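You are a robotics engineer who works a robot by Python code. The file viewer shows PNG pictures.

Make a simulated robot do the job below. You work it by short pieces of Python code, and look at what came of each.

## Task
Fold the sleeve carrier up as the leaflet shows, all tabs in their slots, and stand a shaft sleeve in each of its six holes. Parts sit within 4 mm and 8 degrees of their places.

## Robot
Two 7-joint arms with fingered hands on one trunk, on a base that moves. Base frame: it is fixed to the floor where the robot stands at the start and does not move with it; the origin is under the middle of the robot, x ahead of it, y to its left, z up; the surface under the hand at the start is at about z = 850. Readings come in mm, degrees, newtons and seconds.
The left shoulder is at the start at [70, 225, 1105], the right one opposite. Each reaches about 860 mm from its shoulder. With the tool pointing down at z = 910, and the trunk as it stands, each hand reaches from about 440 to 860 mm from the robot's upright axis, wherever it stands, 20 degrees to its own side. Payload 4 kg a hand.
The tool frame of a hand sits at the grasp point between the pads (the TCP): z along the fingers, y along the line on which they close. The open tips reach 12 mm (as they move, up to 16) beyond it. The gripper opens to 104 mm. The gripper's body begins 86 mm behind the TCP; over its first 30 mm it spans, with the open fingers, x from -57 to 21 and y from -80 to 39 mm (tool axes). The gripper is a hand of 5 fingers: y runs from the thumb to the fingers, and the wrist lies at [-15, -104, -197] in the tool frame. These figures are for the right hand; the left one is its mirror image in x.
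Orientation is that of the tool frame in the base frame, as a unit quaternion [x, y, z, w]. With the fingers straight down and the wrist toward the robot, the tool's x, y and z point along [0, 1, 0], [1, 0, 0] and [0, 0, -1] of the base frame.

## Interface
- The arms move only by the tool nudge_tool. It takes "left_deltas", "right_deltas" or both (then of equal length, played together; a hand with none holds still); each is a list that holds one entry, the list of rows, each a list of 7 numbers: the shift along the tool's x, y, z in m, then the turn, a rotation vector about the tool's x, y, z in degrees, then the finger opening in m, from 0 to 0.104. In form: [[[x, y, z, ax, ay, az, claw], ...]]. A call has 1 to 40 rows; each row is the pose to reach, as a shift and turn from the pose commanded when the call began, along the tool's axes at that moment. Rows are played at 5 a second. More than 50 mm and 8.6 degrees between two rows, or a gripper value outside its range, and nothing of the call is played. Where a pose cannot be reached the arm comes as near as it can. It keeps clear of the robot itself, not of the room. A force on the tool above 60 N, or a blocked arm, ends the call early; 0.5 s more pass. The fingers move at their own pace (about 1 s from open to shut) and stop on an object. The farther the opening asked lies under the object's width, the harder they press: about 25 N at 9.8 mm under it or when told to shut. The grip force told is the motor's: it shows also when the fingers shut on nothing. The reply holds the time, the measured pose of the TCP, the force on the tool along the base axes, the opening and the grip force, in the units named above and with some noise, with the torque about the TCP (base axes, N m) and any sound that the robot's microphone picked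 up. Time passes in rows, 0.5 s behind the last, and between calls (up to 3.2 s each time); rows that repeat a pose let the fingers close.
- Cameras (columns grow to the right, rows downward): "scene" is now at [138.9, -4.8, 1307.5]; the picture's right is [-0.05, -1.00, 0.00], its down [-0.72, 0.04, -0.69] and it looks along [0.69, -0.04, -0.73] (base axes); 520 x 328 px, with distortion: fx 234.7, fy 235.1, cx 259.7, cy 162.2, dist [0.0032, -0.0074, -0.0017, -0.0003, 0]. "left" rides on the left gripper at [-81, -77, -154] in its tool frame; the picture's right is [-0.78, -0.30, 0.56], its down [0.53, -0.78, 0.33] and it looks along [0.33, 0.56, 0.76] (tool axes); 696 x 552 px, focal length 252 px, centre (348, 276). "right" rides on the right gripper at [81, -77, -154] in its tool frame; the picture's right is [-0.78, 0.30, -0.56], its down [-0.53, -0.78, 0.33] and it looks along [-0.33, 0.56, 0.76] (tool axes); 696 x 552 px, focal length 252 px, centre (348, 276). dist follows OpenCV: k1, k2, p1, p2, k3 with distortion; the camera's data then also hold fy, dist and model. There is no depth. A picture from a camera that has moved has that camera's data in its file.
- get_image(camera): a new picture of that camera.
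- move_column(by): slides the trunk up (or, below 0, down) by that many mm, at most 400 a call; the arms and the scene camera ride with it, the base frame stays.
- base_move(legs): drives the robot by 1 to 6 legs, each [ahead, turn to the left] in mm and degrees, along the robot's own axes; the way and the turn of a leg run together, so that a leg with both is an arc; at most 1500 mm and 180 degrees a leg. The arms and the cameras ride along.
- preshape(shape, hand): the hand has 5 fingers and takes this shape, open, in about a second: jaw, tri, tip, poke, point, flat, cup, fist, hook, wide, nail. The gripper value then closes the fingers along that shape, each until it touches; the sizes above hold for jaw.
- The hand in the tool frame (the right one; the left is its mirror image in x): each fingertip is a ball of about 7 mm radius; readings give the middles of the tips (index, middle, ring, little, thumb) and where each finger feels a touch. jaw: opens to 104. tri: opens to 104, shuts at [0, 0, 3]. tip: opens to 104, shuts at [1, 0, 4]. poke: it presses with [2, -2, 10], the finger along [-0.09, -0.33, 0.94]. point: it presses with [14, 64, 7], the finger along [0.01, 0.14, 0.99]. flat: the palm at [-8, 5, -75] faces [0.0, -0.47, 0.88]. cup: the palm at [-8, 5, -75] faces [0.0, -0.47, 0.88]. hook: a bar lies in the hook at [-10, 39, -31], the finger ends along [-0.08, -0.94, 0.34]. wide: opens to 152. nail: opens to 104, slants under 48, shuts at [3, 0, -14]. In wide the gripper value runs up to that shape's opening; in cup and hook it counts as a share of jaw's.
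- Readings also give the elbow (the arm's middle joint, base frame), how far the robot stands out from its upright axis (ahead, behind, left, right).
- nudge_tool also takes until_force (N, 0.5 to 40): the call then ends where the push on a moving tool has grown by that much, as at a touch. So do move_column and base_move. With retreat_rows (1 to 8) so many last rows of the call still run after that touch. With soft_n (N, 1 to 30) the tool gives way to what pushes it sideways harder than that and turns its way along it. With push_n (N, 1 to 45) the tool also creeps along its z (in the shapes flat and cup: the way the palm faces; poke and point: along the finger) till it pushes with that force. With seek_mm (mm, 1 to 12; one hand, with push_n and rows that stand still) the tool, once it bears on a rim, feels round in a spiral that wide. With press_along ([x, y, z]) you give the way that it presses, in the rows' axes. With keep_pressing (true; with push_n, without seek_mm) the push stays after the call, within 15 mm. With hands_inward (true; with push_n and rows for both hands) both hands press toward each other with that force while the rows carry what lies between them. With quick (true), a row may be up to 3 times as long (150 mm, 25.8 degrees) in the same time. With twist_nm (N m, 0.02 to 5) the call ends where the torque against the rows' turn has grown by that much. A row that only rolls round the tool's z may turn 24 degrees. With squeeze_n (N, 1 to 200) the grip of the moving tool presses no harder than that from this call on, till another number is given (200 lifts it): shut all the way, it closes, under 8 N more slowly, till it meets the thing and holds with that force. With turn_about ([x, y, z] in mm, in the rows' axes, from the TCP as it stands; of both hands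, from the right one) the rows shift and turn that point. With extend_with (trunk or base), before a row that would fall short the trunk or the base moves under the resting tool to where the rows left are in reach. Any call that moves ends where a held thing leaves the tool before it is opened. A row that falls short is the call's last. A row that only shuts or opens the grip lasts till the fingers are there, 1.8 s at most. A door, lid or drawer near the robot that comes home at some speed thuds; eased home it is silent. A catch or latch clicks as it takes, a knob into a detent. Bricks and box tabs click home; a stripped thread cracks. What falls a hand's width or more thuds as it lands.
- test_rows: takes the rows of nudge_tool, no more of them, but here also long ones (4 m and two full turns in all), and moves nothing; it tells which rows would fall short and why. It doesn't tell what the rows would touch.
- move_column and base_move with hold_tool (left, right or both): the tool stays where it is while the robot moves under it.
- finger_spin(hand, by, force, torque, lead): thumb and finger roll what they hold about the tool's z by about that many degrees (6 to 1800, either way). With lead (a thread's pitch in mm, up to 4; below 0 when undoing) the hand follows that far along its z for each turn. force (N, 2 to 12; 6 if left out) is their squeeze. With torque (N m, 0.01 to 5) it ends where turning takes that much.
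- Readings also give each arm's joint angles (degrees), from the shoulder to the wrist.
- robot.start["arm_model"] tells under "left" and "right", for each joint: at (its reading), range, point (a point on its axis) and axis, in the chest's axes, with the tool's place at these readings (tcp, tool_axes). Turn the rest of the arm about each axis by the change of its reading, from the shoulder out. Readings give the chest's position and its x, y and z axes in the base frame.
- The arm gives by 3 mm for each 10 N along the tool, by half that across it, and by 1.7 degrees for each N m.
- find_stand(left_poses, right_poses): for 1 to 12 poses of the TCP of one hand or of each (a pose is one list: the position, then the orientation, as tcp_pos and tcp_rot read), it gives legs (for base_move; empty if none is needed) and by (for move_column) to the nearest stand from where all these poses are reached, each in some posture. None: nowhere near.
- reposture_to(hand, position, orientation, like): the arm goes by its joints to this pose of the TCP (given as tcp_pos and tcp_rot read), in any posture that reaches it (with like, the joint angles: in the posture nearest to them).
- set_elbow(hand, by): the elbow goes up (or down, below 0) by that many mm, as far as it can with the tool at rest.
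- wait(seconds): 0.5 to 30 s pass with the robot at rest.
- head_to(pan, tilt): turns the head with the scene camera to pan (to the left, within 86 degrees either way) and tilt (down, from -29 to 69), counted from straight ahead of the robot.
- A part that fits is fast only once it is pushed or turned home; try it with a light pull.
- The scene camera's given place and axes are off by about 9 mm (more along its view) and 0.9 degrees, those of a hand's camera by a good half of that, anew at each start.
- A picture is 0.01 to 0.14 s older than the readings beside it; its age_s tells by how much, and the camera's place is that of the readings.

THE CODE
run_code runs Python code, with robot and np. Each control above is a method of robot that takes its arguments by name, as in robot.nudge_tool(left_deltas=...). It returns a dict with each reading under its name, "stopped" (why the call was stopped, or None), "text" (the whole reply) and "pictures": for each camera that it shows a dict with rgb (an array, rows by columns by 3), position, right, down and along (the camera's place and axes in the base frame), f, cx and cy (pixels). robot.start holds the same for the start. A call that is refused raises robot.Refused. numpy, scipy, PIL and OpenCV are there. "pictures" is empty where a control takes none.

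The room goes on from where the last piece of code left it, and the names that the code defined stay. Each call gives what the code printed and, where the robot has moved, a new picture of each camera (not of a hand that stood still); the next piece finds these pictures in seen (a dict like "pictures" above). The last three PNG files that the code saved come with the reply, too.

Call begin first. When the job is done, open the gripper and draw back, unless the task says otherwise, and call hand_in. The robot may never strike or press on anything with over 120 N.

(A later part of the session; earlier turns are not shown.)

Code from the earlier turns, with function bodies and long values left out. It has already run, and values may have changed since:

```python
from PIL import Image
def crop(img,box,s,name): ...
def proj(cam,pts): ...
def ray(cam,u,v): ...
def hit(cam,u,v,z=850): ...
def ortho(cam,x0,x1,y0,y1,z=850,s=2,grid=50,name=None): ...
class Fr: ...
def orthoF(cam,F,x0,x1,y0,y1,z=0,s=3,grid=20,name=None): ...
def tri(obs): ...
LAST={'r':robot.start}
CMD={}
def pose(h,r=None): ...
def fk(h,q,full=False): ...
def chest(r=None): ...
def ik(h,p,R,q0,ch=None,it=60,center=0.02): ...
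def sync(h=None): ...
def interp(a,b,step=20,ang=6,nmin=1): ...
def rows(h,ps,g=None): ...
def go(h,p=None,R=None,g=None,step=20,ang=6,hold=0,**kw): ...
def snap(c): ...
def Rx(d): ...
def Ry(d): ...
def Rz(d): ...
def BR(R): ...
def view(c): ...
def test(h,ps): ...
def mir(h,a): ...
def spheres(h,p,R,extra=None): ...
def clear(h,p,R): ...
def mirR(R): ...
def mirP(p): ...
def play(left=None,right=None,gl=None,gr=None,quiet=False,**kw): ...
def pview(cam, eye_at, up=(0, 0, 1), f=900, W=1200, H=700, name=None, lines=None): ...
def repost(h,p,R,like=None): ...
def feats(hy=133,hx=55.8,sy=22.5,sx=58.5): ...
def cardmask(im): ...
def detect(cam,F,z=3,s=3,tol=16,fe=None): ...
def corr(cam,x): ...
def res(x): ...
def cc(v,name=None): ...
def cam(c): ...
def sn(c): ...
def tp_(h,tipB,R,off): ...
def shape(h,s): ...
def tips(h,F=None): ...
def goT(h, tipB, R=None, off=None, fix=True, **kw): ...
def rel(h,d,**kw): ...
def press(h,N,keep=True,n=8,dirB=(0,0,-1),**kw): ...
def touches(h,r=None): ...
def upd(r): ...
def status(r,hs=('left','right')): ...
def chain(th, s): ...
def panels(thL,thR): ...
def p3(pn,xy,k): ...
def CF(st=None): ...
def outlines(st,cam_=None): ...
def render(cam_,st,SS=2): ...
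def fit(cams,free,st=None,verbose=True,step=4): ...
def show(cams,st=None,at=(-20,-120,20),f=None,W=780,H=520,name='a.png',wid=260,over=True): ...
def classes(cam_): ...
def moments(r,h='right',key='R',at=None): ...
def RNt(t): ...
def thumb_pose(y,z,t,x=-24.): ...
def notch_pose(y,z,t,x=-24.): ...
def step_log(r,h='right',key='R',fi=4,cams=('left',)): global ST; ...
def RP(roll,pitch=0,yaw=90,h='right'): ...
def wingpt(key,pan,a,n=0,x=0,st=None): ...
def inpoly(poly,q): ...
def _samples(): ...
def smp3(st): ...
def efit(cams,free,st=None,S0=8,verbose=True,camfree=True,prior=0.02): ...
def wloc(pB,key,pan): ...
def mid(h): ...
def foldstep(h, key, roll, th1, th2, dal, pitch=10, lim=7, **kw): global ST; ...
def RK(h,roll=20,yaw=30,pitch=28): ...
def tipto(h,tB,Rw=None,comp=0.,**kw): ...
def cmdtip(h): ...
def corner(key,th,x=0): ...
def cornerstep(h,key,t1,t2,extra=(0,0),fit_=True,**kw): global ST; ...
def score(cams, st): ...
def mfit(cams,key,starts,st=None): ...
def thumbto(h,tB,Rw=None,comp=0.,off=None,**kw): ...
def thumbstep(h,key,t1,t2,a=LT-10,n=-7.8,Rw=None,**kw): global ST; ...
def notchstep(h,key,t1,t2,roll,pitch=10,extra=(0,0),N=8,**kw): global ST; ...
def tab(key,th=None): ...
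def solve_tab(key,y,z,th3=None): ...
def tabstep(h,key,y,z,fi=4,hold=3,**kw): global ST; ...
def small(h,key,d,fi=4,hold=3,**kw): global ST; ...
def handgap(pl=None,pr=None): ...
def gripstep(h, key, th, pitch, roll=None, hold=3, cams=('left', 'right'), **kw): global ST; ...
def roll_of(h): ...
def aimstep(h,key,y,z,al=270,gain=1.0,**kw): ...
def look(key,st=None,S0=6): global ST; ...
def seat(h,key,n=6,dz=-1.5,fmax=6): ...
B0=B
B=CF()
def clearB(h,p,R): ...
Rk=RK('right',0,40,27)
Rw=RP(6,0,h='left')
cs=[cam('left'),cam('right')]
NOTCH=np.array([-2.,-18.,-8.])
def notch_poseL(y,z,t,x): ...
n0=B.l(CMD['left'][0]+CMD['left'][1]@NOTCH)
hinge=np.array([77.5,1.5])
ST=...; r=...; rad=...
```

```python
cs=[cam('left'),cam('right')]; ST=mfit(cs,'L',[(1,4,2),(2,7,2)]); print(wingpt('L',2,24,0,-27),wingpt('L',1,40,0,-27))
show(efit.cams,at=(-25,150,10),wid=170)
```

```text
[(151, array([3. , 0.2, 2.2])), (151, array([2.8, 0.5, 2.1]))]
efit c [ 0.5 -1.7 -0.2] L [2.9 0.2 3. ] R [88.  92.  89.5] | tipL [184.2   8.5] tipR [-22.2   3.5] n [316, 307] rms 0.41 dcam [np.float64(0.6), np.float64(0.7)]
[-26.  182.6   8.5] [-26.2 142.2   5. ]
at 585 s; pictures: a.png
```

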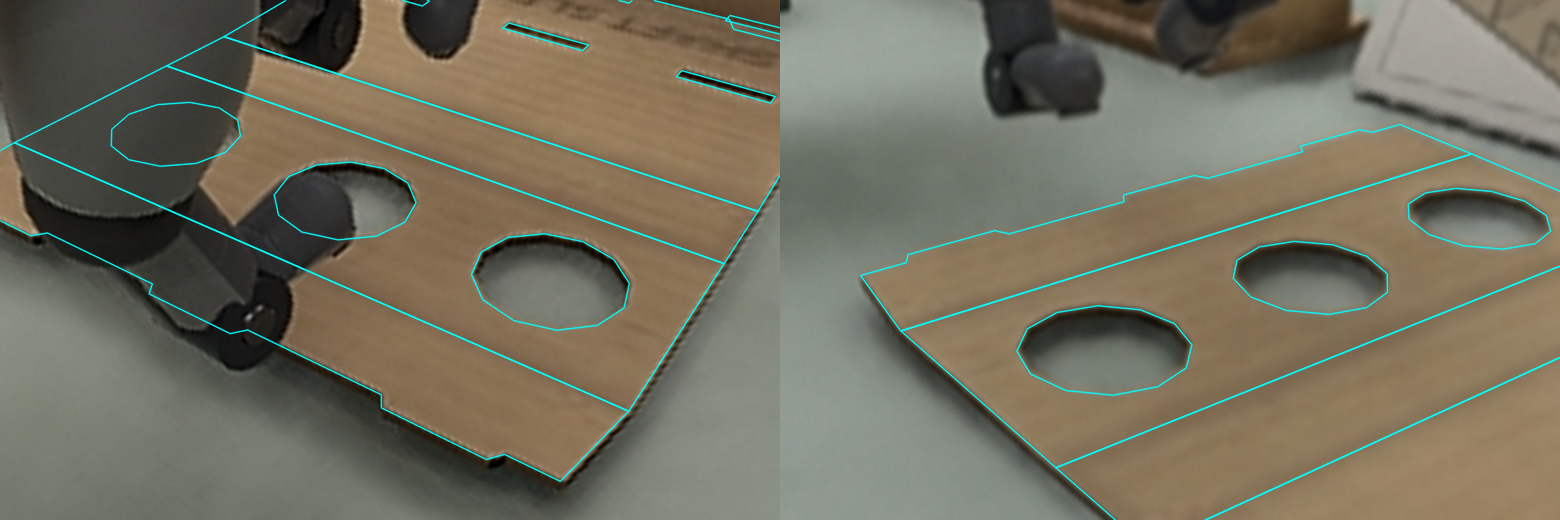

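```python
r=rel('left',[0,5,8],step=5,quiet=True)
r=play(left=[CMD['left']]*4,gl=0.043,quiet=True); ft=np.array(r['left_fingertips']); print(ft[[0,4]]); sync('left')
Rw=RP(7,0,h='left')
r=thumbto('left',[0,201,45],Rw,step=6,ang=3,quiet=True)
r=thumbto('left',[0,199,20],Rw,step=5,hold=4)
r=rel('left',[0,0,-14],step=0.7,until_force=2)
r=rel('left',[0,0,0.5],quiet=True)
for i in range(8):
    r=rel('left',[0,-2,0],step=1,hold=2)
    if abs((B.R.T@r['left_mean force'])[1])>3: break
cm=look('L'); show(cm,at=(0,175,8),wid=110,over=False)
```

```text
[[ -0.9  29.2 -14.4]
 [ -0.9 -30.1 -15.1]]
l tcp [  1.3 168.3   8.6] err [ 0.4  1.  -0.1] 0.5 F [-0.  -0.4  0.1] w 43.5 gf 0.1 idx [  0.5 141.2  26.6] th [  0.3 200.1  19.7] touch None
l tcp [  0.1 167.8  -3.6] err [0. 0. 0.] 0.0 F [0.2 0.1 0.4] w 42.7 gf 0.1 idx [ -0.7 140.7  14.4] th [ -2.  198.5   7.3] touch [None, None, None, None, [3.2, 200.3, -0.5]]
TEXT: ["stopped in row 20 (left hand): the force on the tool changed by as much as was asked; the commanded pose now lies on the row's line, as far along as the tool got"]
l tcp [  1.4 166.5  -1.9] err [1.3 0.7 1.2] 0.2 F [-0.   0.2  0.2] w 43.3 gf 0.1 idx [  0.6 139.4  16.1] th [ -1.3 198.    8.8] touch None
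l tcp [  1.2 164.3  -2.3] err [1.1 0.5 0.8] 0.2 F [-0.5 -0.4  0. ] w 43.3 gf 0.0 idx [  0.4 137.2  15.7] th [ -1.5 195.8   8.4] touch None
l tcp [  0.9 162.5  -2.9] err [0.8 0.7 0.2] 0.2 F [-0.1 -0.4 -0. ] w 43.3 gf 0.1 idx [  0.1 135.4  15.1] th [ -1.9 194.    7.8] touch None
l tcp [  0.4 161.9  -2.2] err [0.3 2.1 0.9] 0.3 F [0.2 0.5 0.8] w 43.3 gf 0.0 idx [ -0.4 134.7  15.7] th [ -0.9 193.4   9.3] touch [None, None, None, None, [2.4, 193.8, 1.9]]
l tcp [  1.1 160.2  -3.4] err [ 1.   2.4 -0.3] 0.0 F [0.1 2.3 0.7] w 42.9 gf 0.2 idx [  0.3 133.1  14.6] th [ -0.5 190.4   8. ] touch [None, None, None, None, [-0.0, 187.2, 6.4]]
l tcp [  1.8 159.1  -2.4] err [1.7 3.3 0.7] 0.0 F [-0.3  5.6  1.1] w 43.0 gf 0.0 idx [  1.  132.   15.6] th [  0.6 191.    8.5] touch [None, None, None, None, [0.5, 185.2, 7.5]]
   c [ 0.4 -1.6 -0.3] angles [2.4 1.2 2. ] alpha 5.6 tab [187.2   8.8]
at 602 s; pictures: scene, left, a.png
```

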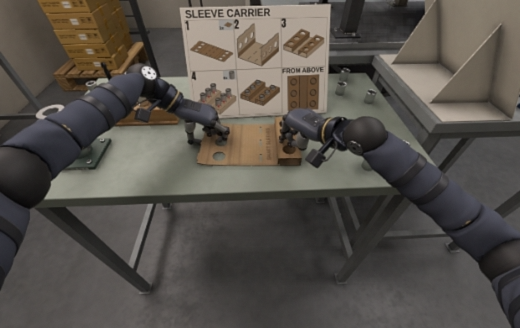

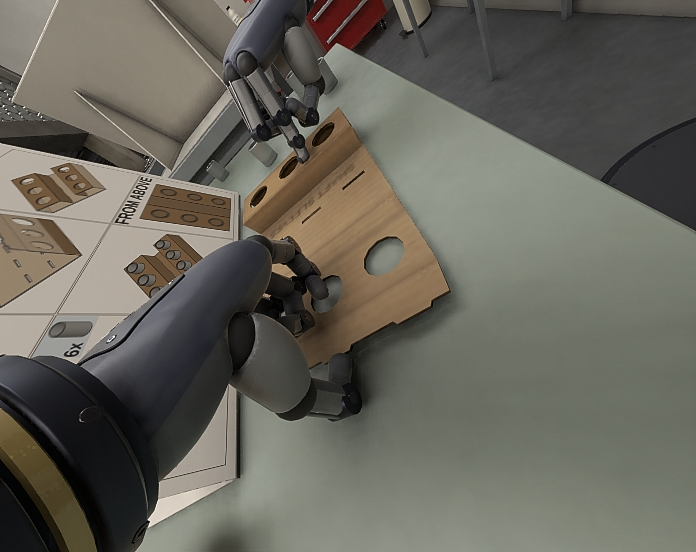

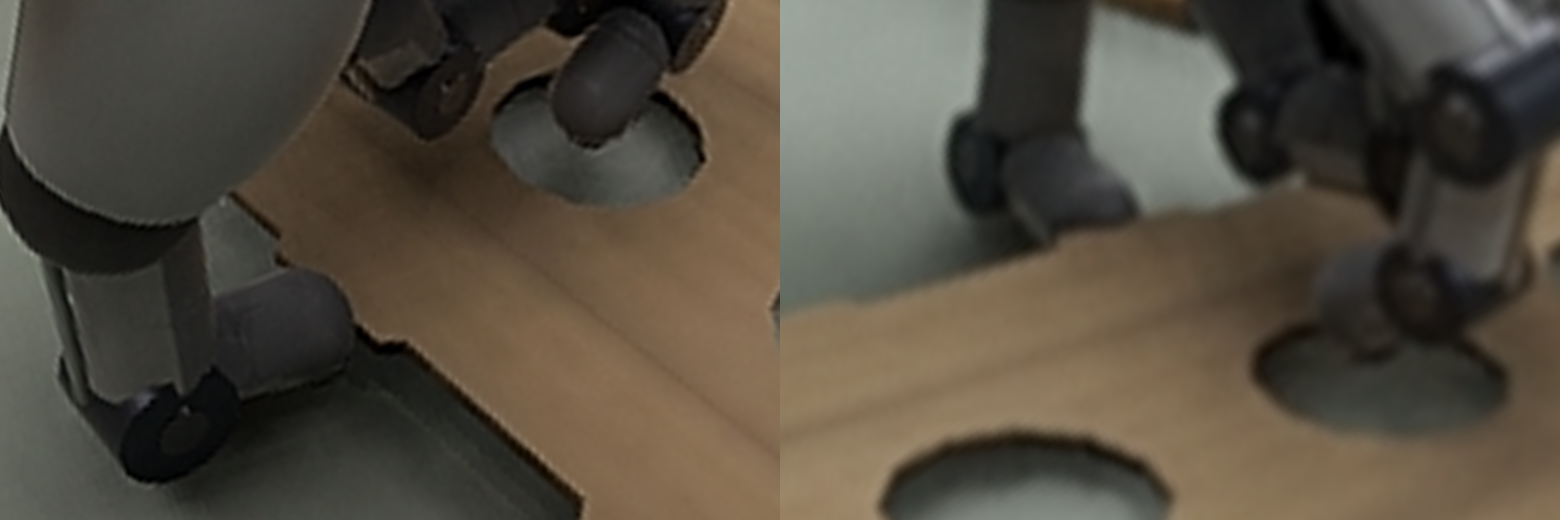

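```python
THO=np.array(r['left_fingertips'][4]); NOTCH=THO+[0,6.5,0]
n0=B.l(CMD['left'][0]+CMD['left'][1]@NOTCH); print(n0)
hinge=np.array([76.4,1.5]); rad=np.linalg.norm(n0[1:]-hinge)+0.8
for a,t in ((9,10),(15,17),(21,24),(27,31),(33,36),(39,38),(45,38)):
    e=hinge+(rad-0.07*a-0.004*max(0,a-25)**2)*np.array([np.cos(np.radians(a)),np.sin(np.radians(a))])
    r=go('left',*notch_poseL(*e,t,n0[0]),step=2,ang=2,hold=4)
    if not r.get('left_touch') or r['stopped']: break
    ST=efit([cam('left'),cam('right')],'cL',dict(ST,L=ST['L']+[3,3.5,0.3]),verbose=False)
    f=(B.R.T@np.array(r['left_mean force']))[1:]@np.array([np.cos(np.radians(a)),np.sin(np.radians(a))])
    if a<30: rad+=np.clip((f-4)*0.3,-1,1)
    print('   ',ST['c'],ST['L'],'radial',round(f,1),round(rad,1),wloc(tips('left')[4],'L',2))
print(clearB('left',*CMD['left']))
show(efit.cams,at=(0,130,50),wid=200)
```

```text
[ -1.1 181.3   8.6]
l tcp [  2.3 159.2   7.1] err [ 2.4  4.8 -0.3] 0.3 F [0.6 6.4 0.2] w 43.0 gf 0.1 idx [  1.3 132.9  26.3] th [  1.5 190.   16.4] touch [None, None, None, None, [2.0, 185.0, 16.2]]
    [ 0.3 -2.7 -0.6] [2.2 7.4 1.5] radial 6.4 106.7 [-0.7 33.3 -1.9]
l tcp [  1.4 154.7  20.9] err [ 1.5  3.4 -0.6] 0.6 F [0.6 5.6 0.8] w 42.8 gf 0.0 idx [  0.3 130.8  43.1] th [  0.6 186.3  26.6] touch [None, None, None, None, [0.3, 180.6, 25.1]]
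    [ 0.1 -2.3 -0.6] [ 2.1 15.   0.4] radial 5.6 107.2 [-1.4 31.5 -2. ]
l tcp [  1.6 150.7  37. ] err [1.7 3.4 1.6] 0.4 F [1.2 4.7 0.4] w 42.8 gf 0.0 idx [  0.6 129.8  62. ] th [  0.6 182.8  38.6] touch [None, None, None, None, [0.0, 177.5, 37.6]]
    [ 0.4 -2.  -0.6] [ 2.5 22.7  1.7] radial 4.5 107.3 [-1.7 31.9 -2.9]
l tcp [  1.7 144.7  50.6] err [1.7 2.4 1.8] 0.4 F [0.1 3.5 0.7] w 43.7 gf 0.0 idx [  0.7 126.9  77.9] th [  0.9 176.8  48.4] touch [None, None, None, None, [0.2, 171.7, 49.0]]
    [ 0.3 -1.3 -0.6] [ 3.4 30.2  0.9] radial 3.4 107.1 [-1.2 30.3 -3.8]
l tcp [  1.4 138.2  60.7] err [1.5 2.1 0.3] 0.4 F [0.3 2.6 0.3] w 42.7 gf 0.1 idx [  0.4 122.9  89.4] th [  0.6 170.   55.7] touch [None, None, None, None, [0.1, 164.7, 57.4]]
    [-0.2 -1.5 -0.5] [ 4.3 37.6  1.6] radial 2.4 107.1 [-0.6 28.5 -7. ]
l tcp [  1.8 131.2  70.6] err [1.9 2.1 1. ] 0.2 F [ 0.3  1.5 -0.4] w 43.7 gf 0.0 idx [  0.8 117.   99.9] th [  1.  162.7  64.4] touch [None, None, None, None, [1.0, 156.9, 66.7]]
    [ 0.  -1.1 -0.5] [ 4.7 44.1  7.6] radial 0.9 107.1 [-0.6 27.7 -8.9]
l tcp [  0.8 122.1  78.5] err [0.9 1.2 1.7] 0.2 F [ 0.4  1.3 -0.6] w 42.7 gf 0.0 idx [ -0.3 107.9 107.8] th [ -0.3 155.3  72.3] touch [None, None, None, None, [-0.9, 147.5, 71.9]]
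    [ 0.4 -2.9 -0.5] [ 4.9 51.8  8.4] radial 0.5 107.1 [ -2.   29.2 -12.2]
{'table': np.float64(94.0), 'post': np.float64(104.0), 'leaflet': np.float64(107.0)}
at 619 s; pictures: scene, left, a.png
```

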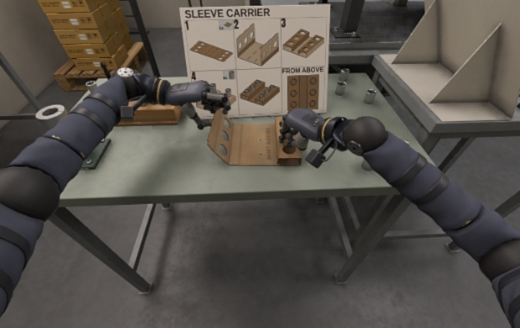

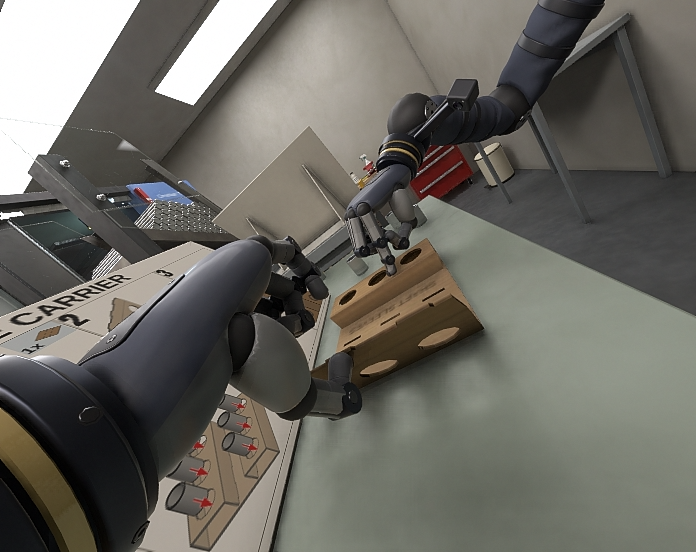

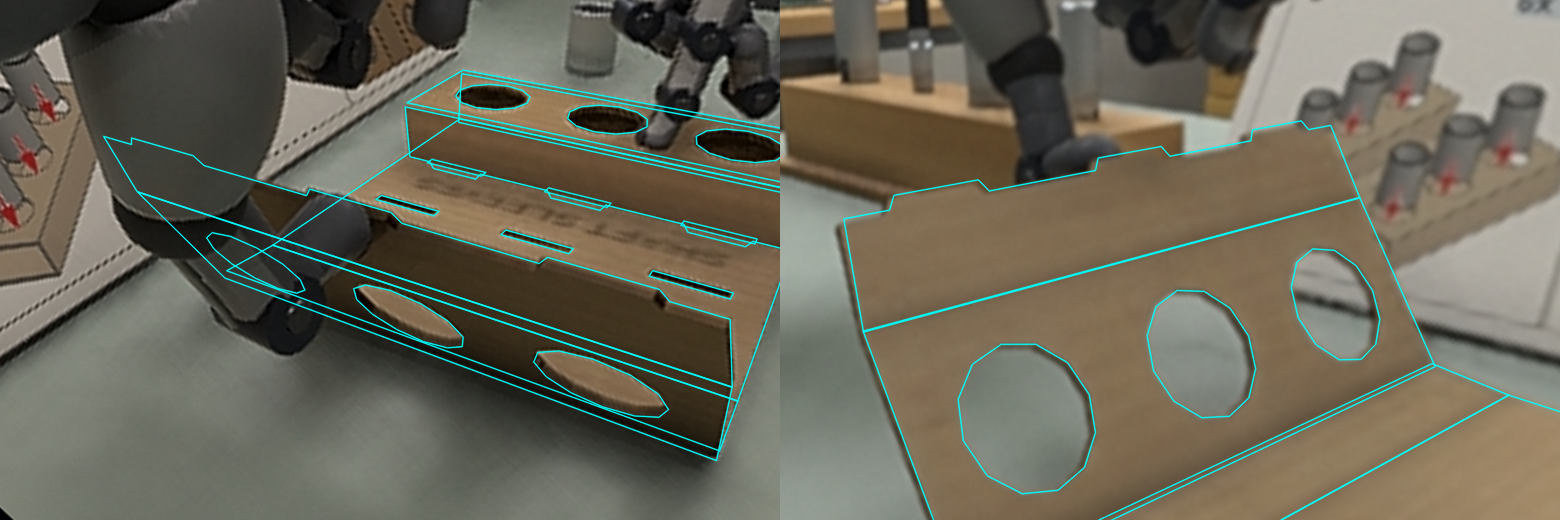

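```python
st=dict(ST,L=ST['L']+[1,6,0]); d=wingpt('L',2,21,-9,0,st)-wingpt('L',2,28,-10,0); d[0]=0; print(d)
r=rel('left',d,step=2,hold=3); cm=look('L',st); print(wloc(tips('left')[4],'L',2))
r=thumbto('left',[0,198,48],RP(30,0,h='left'),step=4,ang=2,hold=3)
cs=[cam('left'),cam('right')]; ST=mfit(cs,'L',[(3,35,3),(4,28,3),(4,42,3)])
show(efit.cams,at=(0,130,35),wid=200)
```

```text
[  0.  -11.9  -0.1]
l tcp [  0.2 109.8  77.3] err [0.3 0.8 0.6] 0.2 F [0.1 1.7 0.1] w 42.9 gf 0.1 idx [ -0.8  95.6 106.6] th [ -0.4 141.7  70.5] touch [None, None, None, None, [2.0, 133.4, 68.9]]
   c [-0.2 -2.4 -0.4] angles [ 4.5 60.   7.7] alpha 72.1 tab [136.6  80.2]
[ -1.3  20.1 -10.1]
l tcp [  2.4 166.8  49.8] err [ 1.7  1.3 -0.5] 0.4 F [-0.1  0.2 -0.1] w 43.8 gf 0.2 idx [  1.3 148.7  76.8] th [  0.7 199.5  48.7] touch None
[(182, array([ 5.2, 35.8, -0.5])), (182, array([ 5.3, 35.6, -0.4])), (182, array([ 5.2, 35.8, -0.4]))]
efit c [ 0.3 -2.9 -0.5] L [ 5.2 35.6 -0.1] R [88.  92.  89.5] | tipL [164.9  56.4] tipR [-22.2   3.5] n [399, 301] rms 0.42 dcam [np.float64(0.2), np.float64(0.2)]
at 625 s; pictures: scene, left, a.png
```

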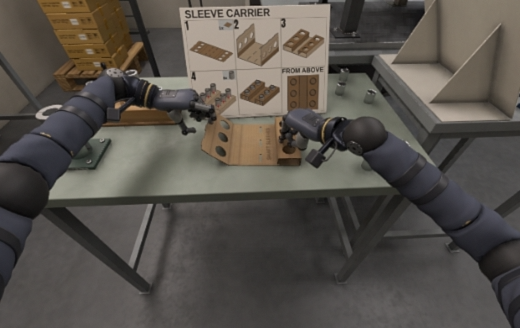

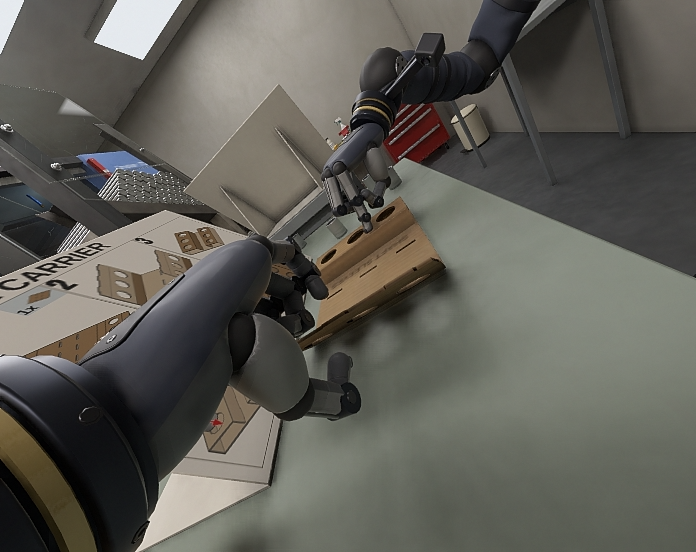

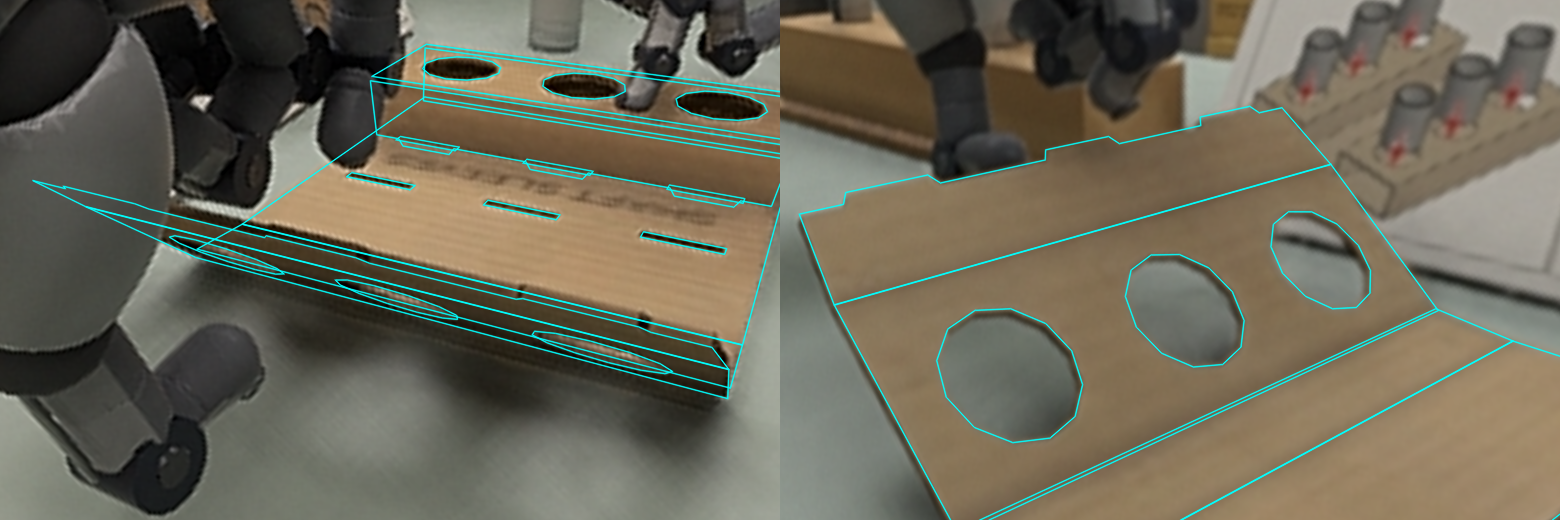

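```python
ST['L']=np.array([5,35.6,8.]); ST=efit(cs,'L',S0=4)
r=go('left',B.w([-10,205,100]),RP(25,10,h='left'),step=10,ang=3,quiet=True)
shape('left','tip')
r=play(left=[CMD['left']]*6,gl=0.026,quiet=True); ft=np.array(r['left_fingertips']); print(ft[[0,4]]); PC=(ft[0]+ft[4])/2
tgt=wingpt('L',2,15); Rw=RP(32,10,h='left'); print(tgt,clearB('left',B.w(tgt)-Rw@PC-Rw[:,2]*40,Rw))
r=go('left',B.w(tgt)-Rw@PC-Rw[:,2]*40,Rw,step=10,ang=3,hold=3,quiet=True); sync('left')
r=go('left',B.w(tgt)-Rw@PC,Rw,step=4,hold=4,until_force=3)
cm=look('L'); print(wloc(tips('left')[0],'L',2),wloc(tips('left')[4],'L',2))
show(cm,at=(0,150,50),wid=170)
```

```text
efit c [ 0.3 -2.9 -0.5] L [ 5.1 35.7  5.3] R [88.  92.  89.5] | tipL [163.3  58.1] tipR [-22.2   3.5] n [410, 295] rms 0.43 dcam [np.float64(0.3), np.float64(0.3)]
tip 96.0 [[0.0, 56.5, 3.4], [9.5, -4.4, -47.3], [25.4, -7.2, -55.8], [36.5, -7.1, -61.3], [-1.1, -57.5, 1.8]]
[[ -0.5  19.9   4.8]
 [  0.4 -20.7   2.6]]
[  1.7 154.1  51.6] {'table': np.float64(113.0), 'post': np.float64(70.0), 'leaflet': np.float64(151.0)}
l tcp [  1.1 154.1  54.7] err [-0.  -1.5 -0.2] 0.4 F [-0.1 -0.1 -0.1] w 25.1 gf 0.1 idx [  1.4 134.7  61.2] th [  2.  170.3  41.6] touch None
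   c [ 1.1 -3.1 -0.7] angles [ 5.4 35.1  6.8] alpha 47.3 tab [165.1  60.5]
[-1.5  9.  20.6] [ -1.3  18.7 -18.9]
at 635 s; pictures: scene, left, a.png
```

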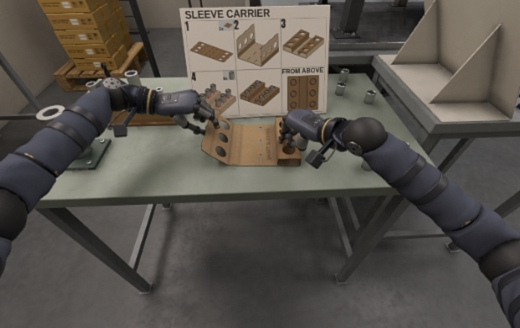

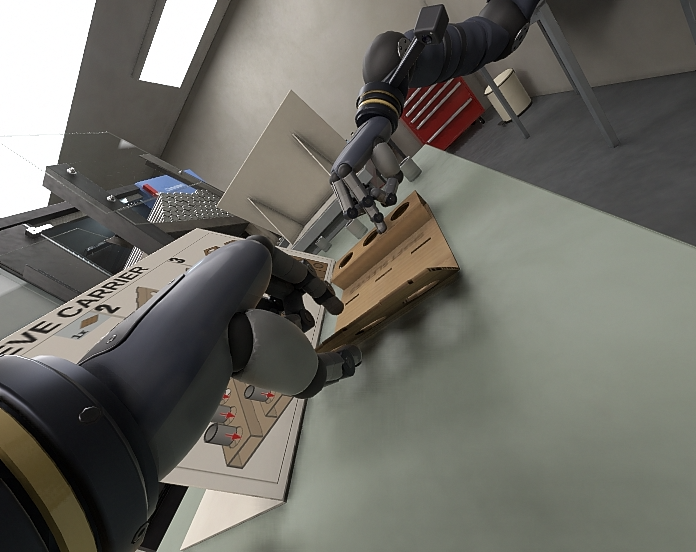

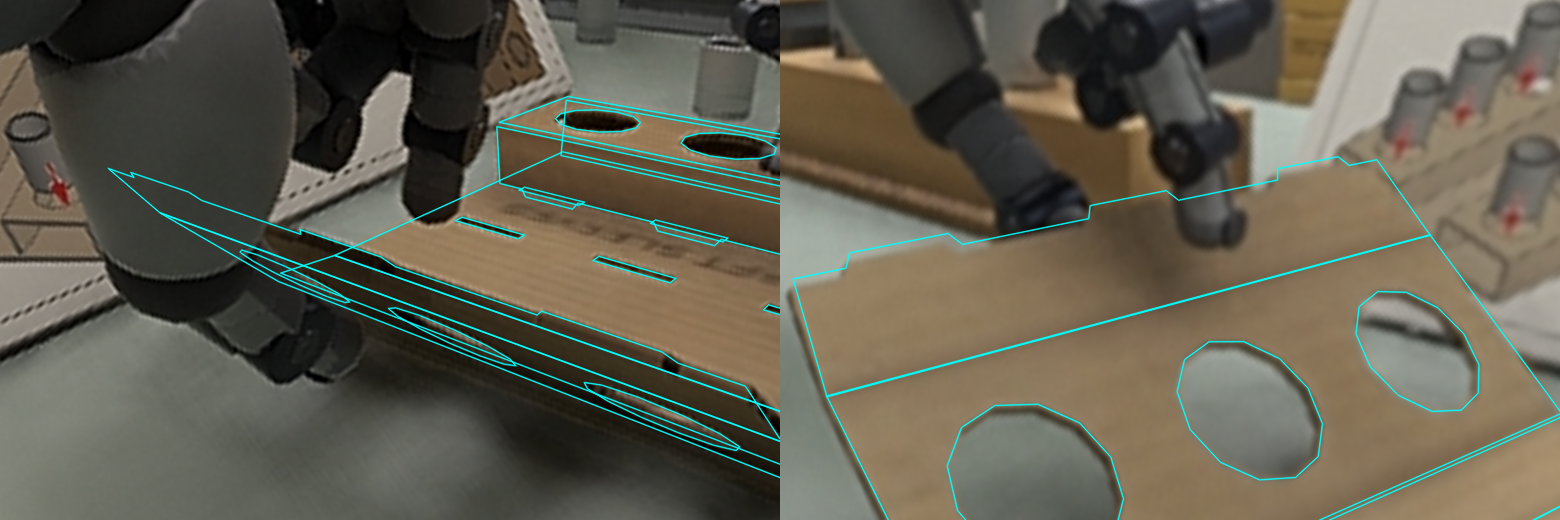

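```python
a=np.radians(47); r=rel('left',[0,2.5*np.cos(a),2.5*np.sin(a)],step=1,hold=2,quiet=True)
r=play(left=[CMD['left']]*3,gl=0.012,quiet=True)
r=play(left=[CMD['left']]*5,gl=0.0,squeeze_n=19)
cm=look('L'); print(wloc(tips('left')[0],'L',2),wloc(tips('left')[4],'L',2))
XP=float(mid('left')[0])
for roll,t1,t2,dal in ((22,4,33,4),(12,4,30,7),(2,4,27,9),(-10,4,25,12)):
    r=foldstep('left','L',roll,t1,t2,dal)
    if r['stopped'] or np.linalg.norm(r['left_mean force'])>7: break
show([cam('left'),cam('right')],at=(0,140,35),wid=200)
```

```text
l tcp [  0.4 157.   56.4] err [0. 0. 0.] 0.0 F [-0.2 -0.1 -0.6] w 6.6 gf 18.5 idx [ -2.1 150.8  57.9] th [ -0.1 161.   51.3] touch [[-0.9, 152.7, 55.0], None, None, None, [-0.5, 157.9, 54.6]]
TEXT: ['stopped in row 1 (left hand): the held thing left the tool; the commanded pose is now the measured one']
   c [ 0.3 -2.7 -0.6] angles [ 4.5 39.4  7.1] alpha 51.0 tab [161.6  63.8]
[-4.  17.3  2.6] [-2.2 18.6 -9.5]
l tcp [ -0.9 160.1  54.8] err [-1.3 -0.2  2.7] 0.4 F [ 0.9 -0.5  1.9] w 6.2 gf 18.8 idx [ -3.2 154.4  54.4] th [ -1.4 164.9  50.4] touch [[-2.5, 156.5, 51.4], None, None, None, [-2.6, 164.0, 54.9]]
  roll 22 c [ 0.3 -2.5 -0.4] angles [ 4.2 33.9 14.7] alpha 53 idx [-4.5 18.   2.9] th [-2.8 21.2 -7.9] Tq [-77.  24.  10.]
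l tcp [  1.  160.4  52.7] err [0.1 0.1 1.1] 0.3 F [-0.7 -1.8  1.5] w 6.2 gf 19.0 idx [ -1.3 154.9  51.4] th [ -1.5 167.1  48.9] touch [[-1.1, 158.3, 49.4], None, None, None, [-1.3, 166.2, 53.4]]
  roll 12 c [ 0.3 -2.6 -0.4] angles [ 3.7 31.6 29.4] alpha 65 idx [-2.7 17.2 -0.2] th [ -3.   20.2 -12.2] Tq [-204.   -4.  -10.]
l tcp [  1.9 157.3  51.5] err [ 0.6 -2.5  1. ] 0.3 F [-0.7 -2.8  1.9] w 6.2 gf 19.4 idx [ -0.5 150.6  49.3] th [ -0.7 164.5  48.9] touch [[-0.9, 154.2, 45.4], None, None, None, [-0.2, 162.1, 53.8]]
  roll 2 c [ 0.4 -2.4 -0.4] angles [ 2.5 32.  16.7] alpha 51 idx [-2.1 13.   7.2] th [-2.3 21.5 -3.8] Tq [-259.   26.   20.]
l tcp [  1.  157.2  49.8] err [-0.  -0.5  1.2] 0.4 F [ 0.  -2.9  2.2] w 6.2 gf 18.9 idx [ -1.3 151.1  46.2] th [ -1.5 164.8  48.8] touch [[-0.8, 154.8, 44.4], None, None, None, [-1.1, 161.0, 53.1]]
  roll -10 c [ 0.3 -2.8 -0.4] angles [ 1.4 28.  45. ] alpha 74 idx [-2.6 15.9  3.7] th [-2.9 22.  -8.7] Tq [-248.   34.   40.]
at 645 s; pictures: scene, left, a.png
```

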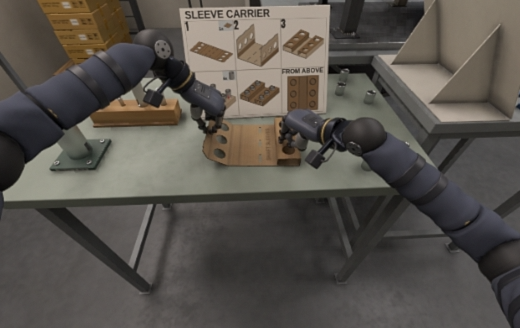

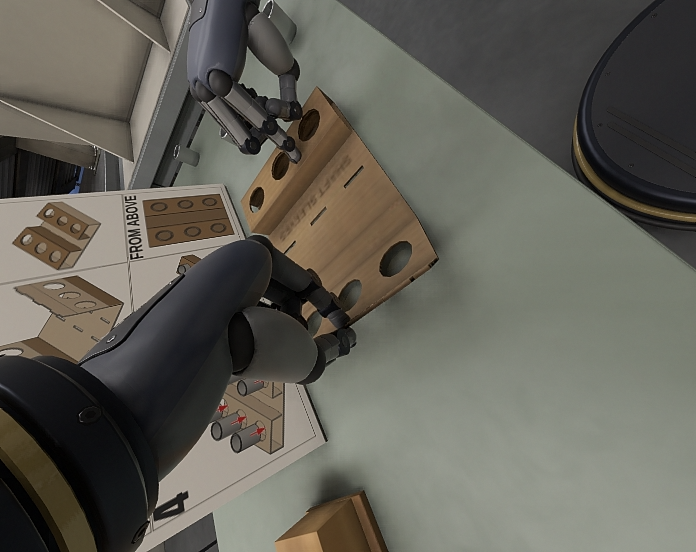

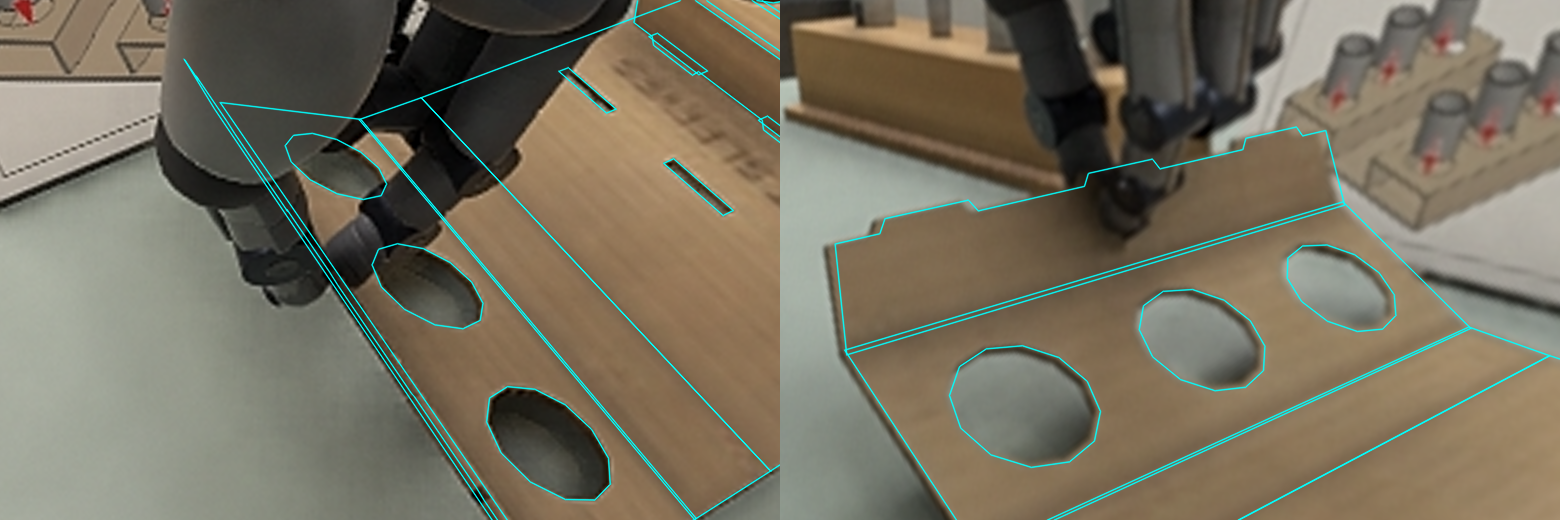

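```python
for roll,t1,t2,dal in ((-22,2,24,12),(-34,2,22,12),(-46,2,21,12),(-56,2,20,10)):
    r=foldstep('left','L',roll,t1,t2,dal)
    if r['stopped'] or np.linalg.norm(r['left_mean force'])>7: break
print(r['left_joint angles'],handgap(),clearB('left',*CMD['left']))
show([cam('left'),cam('right')],at=(-20,140,35),wid=200)
```

```text
l tcp [  1.4 154.4  48.7] err [-0.  -0.3  1.3] 0.7 F [-1.6 -2.7  1.8] w 6.2 gf 19.0 idx [ -1.4 150.3  43.9] th [ -1.2 162.   49.3] touch [[-0.4, 155.0, 42.8], None, None, None, [-1.1, 158.5, 53.5]]
  roll -22 c [ 0.4 -2.1 -0.4] angles [ 1.4 28.  55.9] alpha 85 idx [-2.9 13.9  2. ] th [-2.9 20.2 -9.2] Tq [-176.  -19.   10.]
l tcp [  0.7 150.5  45. ] err [-0.9 -2.3  1.2] 0.3 F [-0.2 -4.3  1.1] w 6.2 gf 19.0 idx [ -2.1 147.6  39.5] th [ -1.9 157.9  47.2] touch [[-0.8, 150.8, 39.0], None, None, None, [-1.7, 152.9, 49.7]]
  roll -34 c [ 0.8 -0.8 -0.2] angles [ 1.3 24.3 67.2] alpha 93 idx [-3.5 13.2  5.9] th [-3.3 20.4 -4.7] Tq [-189.   24.    0.]
l tcp [  1.1 147.2  42.8] err [-0.9 -1.8  1.7] 0.3 F [ 0.4 -2.9  1.9] w 5.8 gf 19.5 idx [ -2.8 145.6  37.5] th [ -1.5 153.9  46.4] touch [[-2.0, 149.0, 37.9], None, None, None, [-1.3, 150.0, 47.4]]
  roll -46 c [ 1.3 -1.3 -0.7] angles [ 1.  22.7 86. ] alpha 110 idx [-5.8 15.1  4. ] th [-4.6 20.7 -6.8] Tq [-175.  -70.   50.]
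l tcp [  1.9 144.8  41. ] err [-0.7 -0.8  1.7] 0.2 F [-1.4 -3.2  1.4] w 5.7 gf 18.6 idx [ -2.  144.2  35.5] th [ -0.7 150.8  45.8] touch [[-1.5, 147.9, 36.4], None, None, None, [-0.4, 146.5, 46.4]]
  roll -56 c [ 1.7 -0.8 -0.6] angles [ 0.6 21.  95.8] alpha 117 idx [-5.3 16.9  4.3] th [-4.  23.  -6.3] Tq [-130.  -48.   50.]
[94.8, -1.2, -103.0, 47.1, 83.8, -91.0, -52.1] 55.0 {'table': np.float64(38.0), 'post': np.float64(346.0), 'leaflet': np.float64(96.0)}
at 652 s; pictures: scene, left, a.png
```

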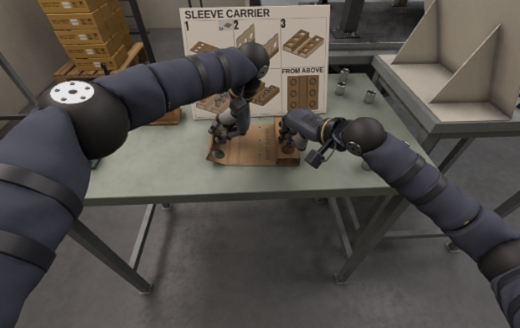

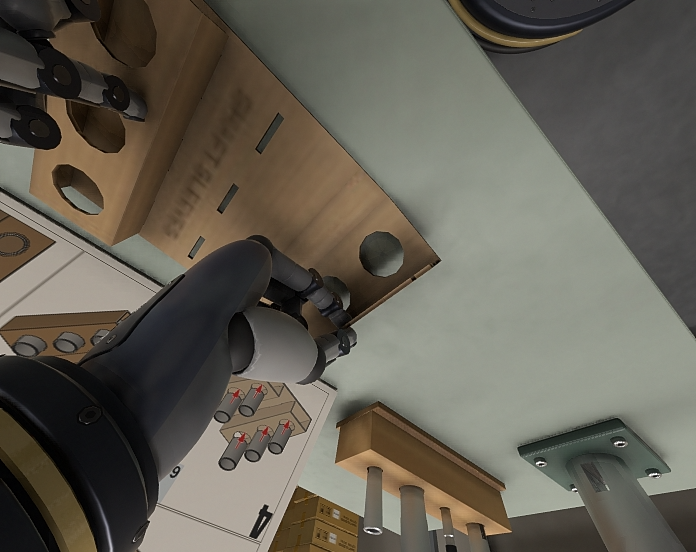

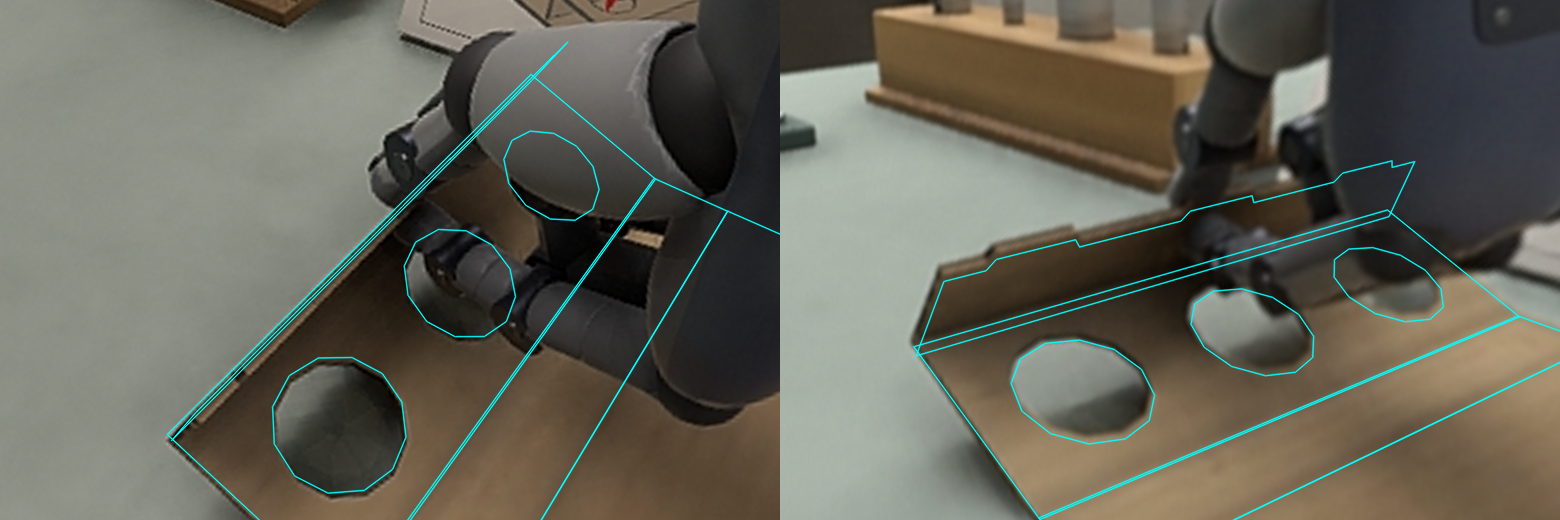

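```python
import inspect
cs=[cam('left'),cam('right')]
show(cs,at=(-20,120,20),name='a.png')
Image.fromarray(cam('scene')['rgb']).resize((1040,656),Image.LANCZOS).save('s.png')
status(LAST['r'])
```

```text
l tcp [  1.9 144.8  41. ] err [-0.7 -0.8  1.7] 0.2 F [-1.4 -3.2  1.4] w 5.7 gf 18.6 idx [ -2.  144.2  35.5] th [ -0.7 150.8  45.8] touch [[-1.5, 147.9, 36.4], None, None, None, [-0.4, 146.5, 46.4]]
r tcp [-27.7 -36.8  35.2] err [1.7 0.9 0.6] 0.2 F [-0.   0.6 12.1] w 0.0 gf 0.1 idx [-26.1 -32.4  33.4] th [-48.3 -46.7  69.3] touch [[-24.4, -32.0, 28.9], None, None, None, None]
at 652 s; pictures: a.png, s.png
```

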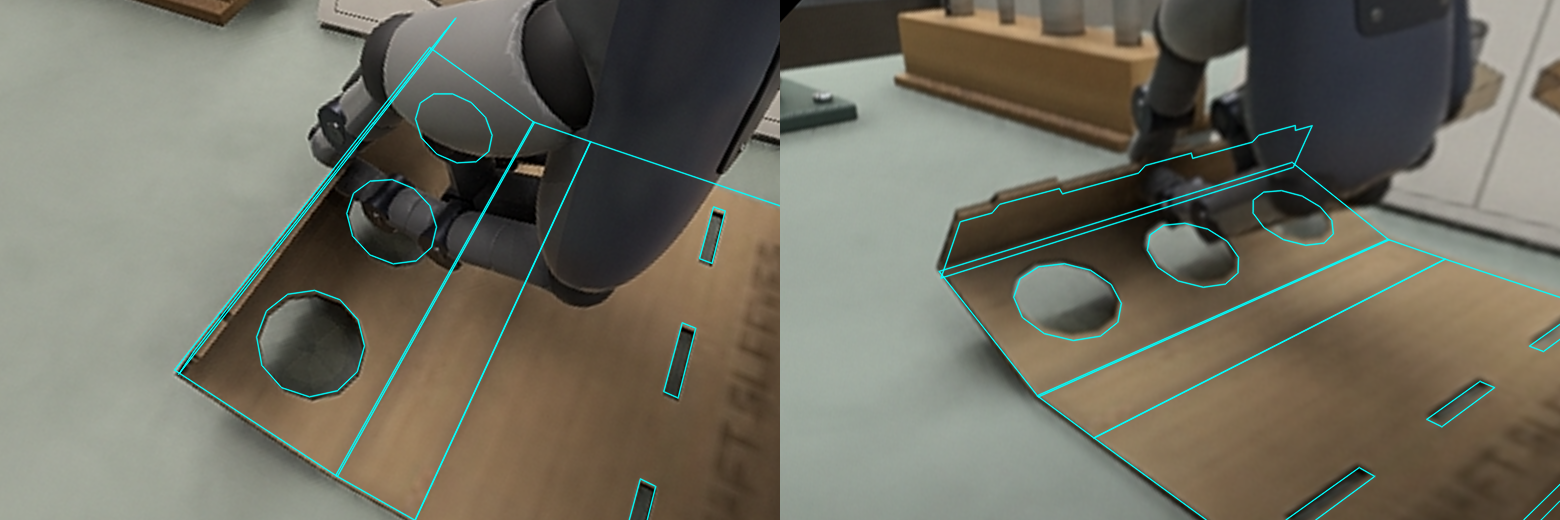

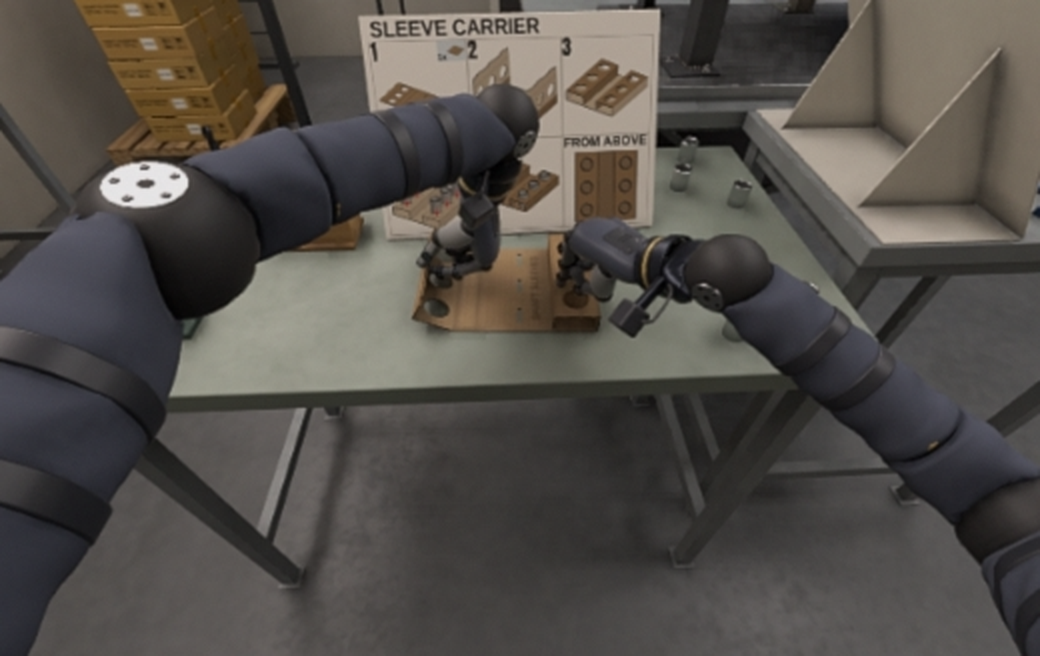

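```python
r=foldstep('left','L',-63,1.5,19,6)
print(LAST['r']['left_joints'] if 'left_joints' in LAST['r'] else [k for k in LAST['r'] if 'joint' in k], handgap(), clearB('left',*CMD['left']))
cs=[cam('left'),cam('right')]
show(cs,at=(-20,120,20),name='a.png')
```

```text
l tcp [  2.8 142.2  38.6] err [ 0.4 -1.4  0.3] 0.3 F [ 0.7 -2.8  1.5] w 5.7 gf 19.0 idx [ -1.1 142.2  33.1] th [  0.3 147.6  44. ] touch [[-1.2, 145.6, 34.5], None, None, None, [0.0, 143.2, 44.0]]
  roll -63 c [ 0.6 -0.2 -0.7] angles [  1.6  19.4 103.3] alpha 124 idx [-3.5 16.8  5.9] th [-2.2 22.8 -4.8] Tq [-122.    1.   10.]
['left_joint angles', 'right_joint angles', "right joints allow a turn about the tool's z of", "left joints allow a turn about the tool's z of"] 34.0 {'table': np.float64(26.0), 'post': np.float64(358.0), 'leaflet': np.float64(91.0)}
at 653 s; pictures: scene, left, a.png
```

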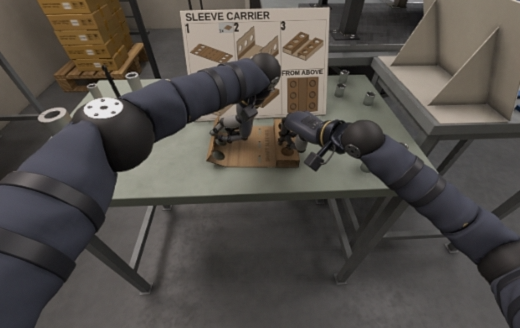

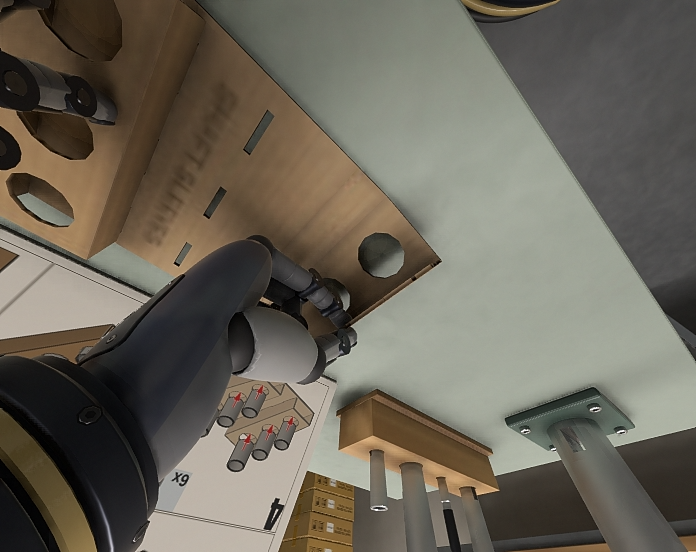

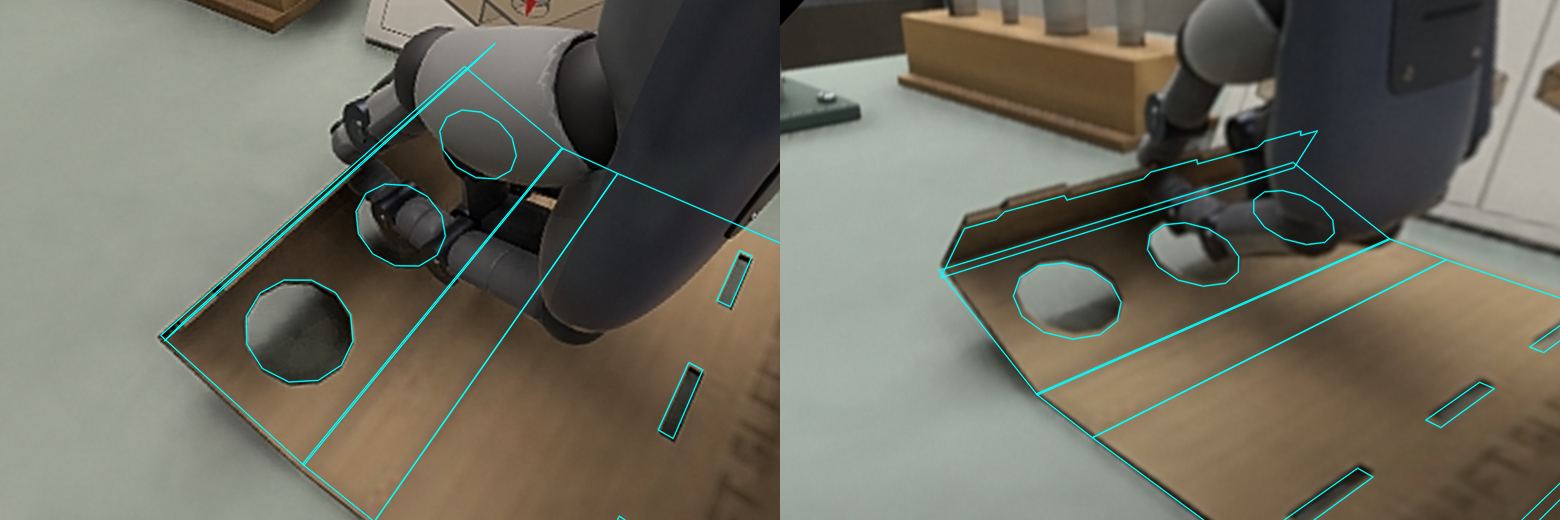

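```python
ft=np.array(LAST['r']['left_fingertips']); pc=(ft[0]+ft[4])/2
pm=CMD['left'][0]+CMD['left'][1]@pc
for roll,pitch in [(-68,10),(-72,10),(-76,10),(-72,0),(-72,20)]:
    Rw=RP(roll,pitch,h='left'); p=pm+B.R@np.array([0,-2,-2])-Rw@pc
    print(roll,pitch,handgap(pl=(p,Rw)),clearB('left',p,Rw))
    a=spheres('left',p,Rw); b=spheres('right',*CMD['right'])
    D=(np.linalg.norm(a[:,None,:3]-b[None,:,:3],axis=2)-a[:,None,3]-b[None,:,3]); i,j=np.unravel_index(D.argmin(),D.shape); print('   ',i,j,B.l(a[i,:3]),a[i,3],B.l(b[j,:3]),b[j,3])
print(LAST['r']['left_joint angles'])
Rw=RP(-72,10,h='left'); p=pm+B.R@np.array([0,-2,-2])-Rw@pc
print(test('left',[(p,Rw)]))
```

```text
-68 10 18.0 {'table': np.float64(17.0), 'post': np.float64(366.0), 'leaflet': np.float64(85.0)}
    9 0 [ -8.5  28.9 152.9] 45.0 [-37.7 -34.9 120.4] 14.0
-72 10 9.0 {'table': np.float64(11.0), 'post': np.float64(371.0), 'leaflet': np.float64(82.0)}
    9 0 [ -8.5  21.  144.5] 45.0 [-37.7 -34.9 120.4] 14.0
-76 10 -1.0 {'table': np.float64(5.0), 'post': np.float64(376.0), 'leaflet': np.float64(79.0)}
    10 1 [-17.  -23.9 184.2] 55.0 [-26.8 -49.2 122.1] 14.0
-72 0 22.0 {'table': np.float64(12.0), 'post': np.float64(373.0), 'leaflet': np.float64(67.0)}
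    12 0 [-42.2  -2.7 172.2] 25.0 [-37.7 -34.9 120.4] 14.0
-72 20 5.0 {'table': np.float64(10.0), 'post': np.float64(367.0), 'leaflet': np.float64(98.0)}
    9 0 [-34.5  24.5 143.4] 45.0 [-37.7 -34.9 120.4] 14.0
[90.8, -5.9, -99.7, 41.0, 74.1, -95.9, -54.0]
every row is in reach
left fingertips at the last pose, as now bent (base frame): [[499.0, 229.0, 881.0], [511.0, 174.0, 907.0], [527.0, 167.0, 912.0], [539.0, 164.0, 915.0], [500.0, 233.0, 894.0]]
at 653 s; pictures: scene
```

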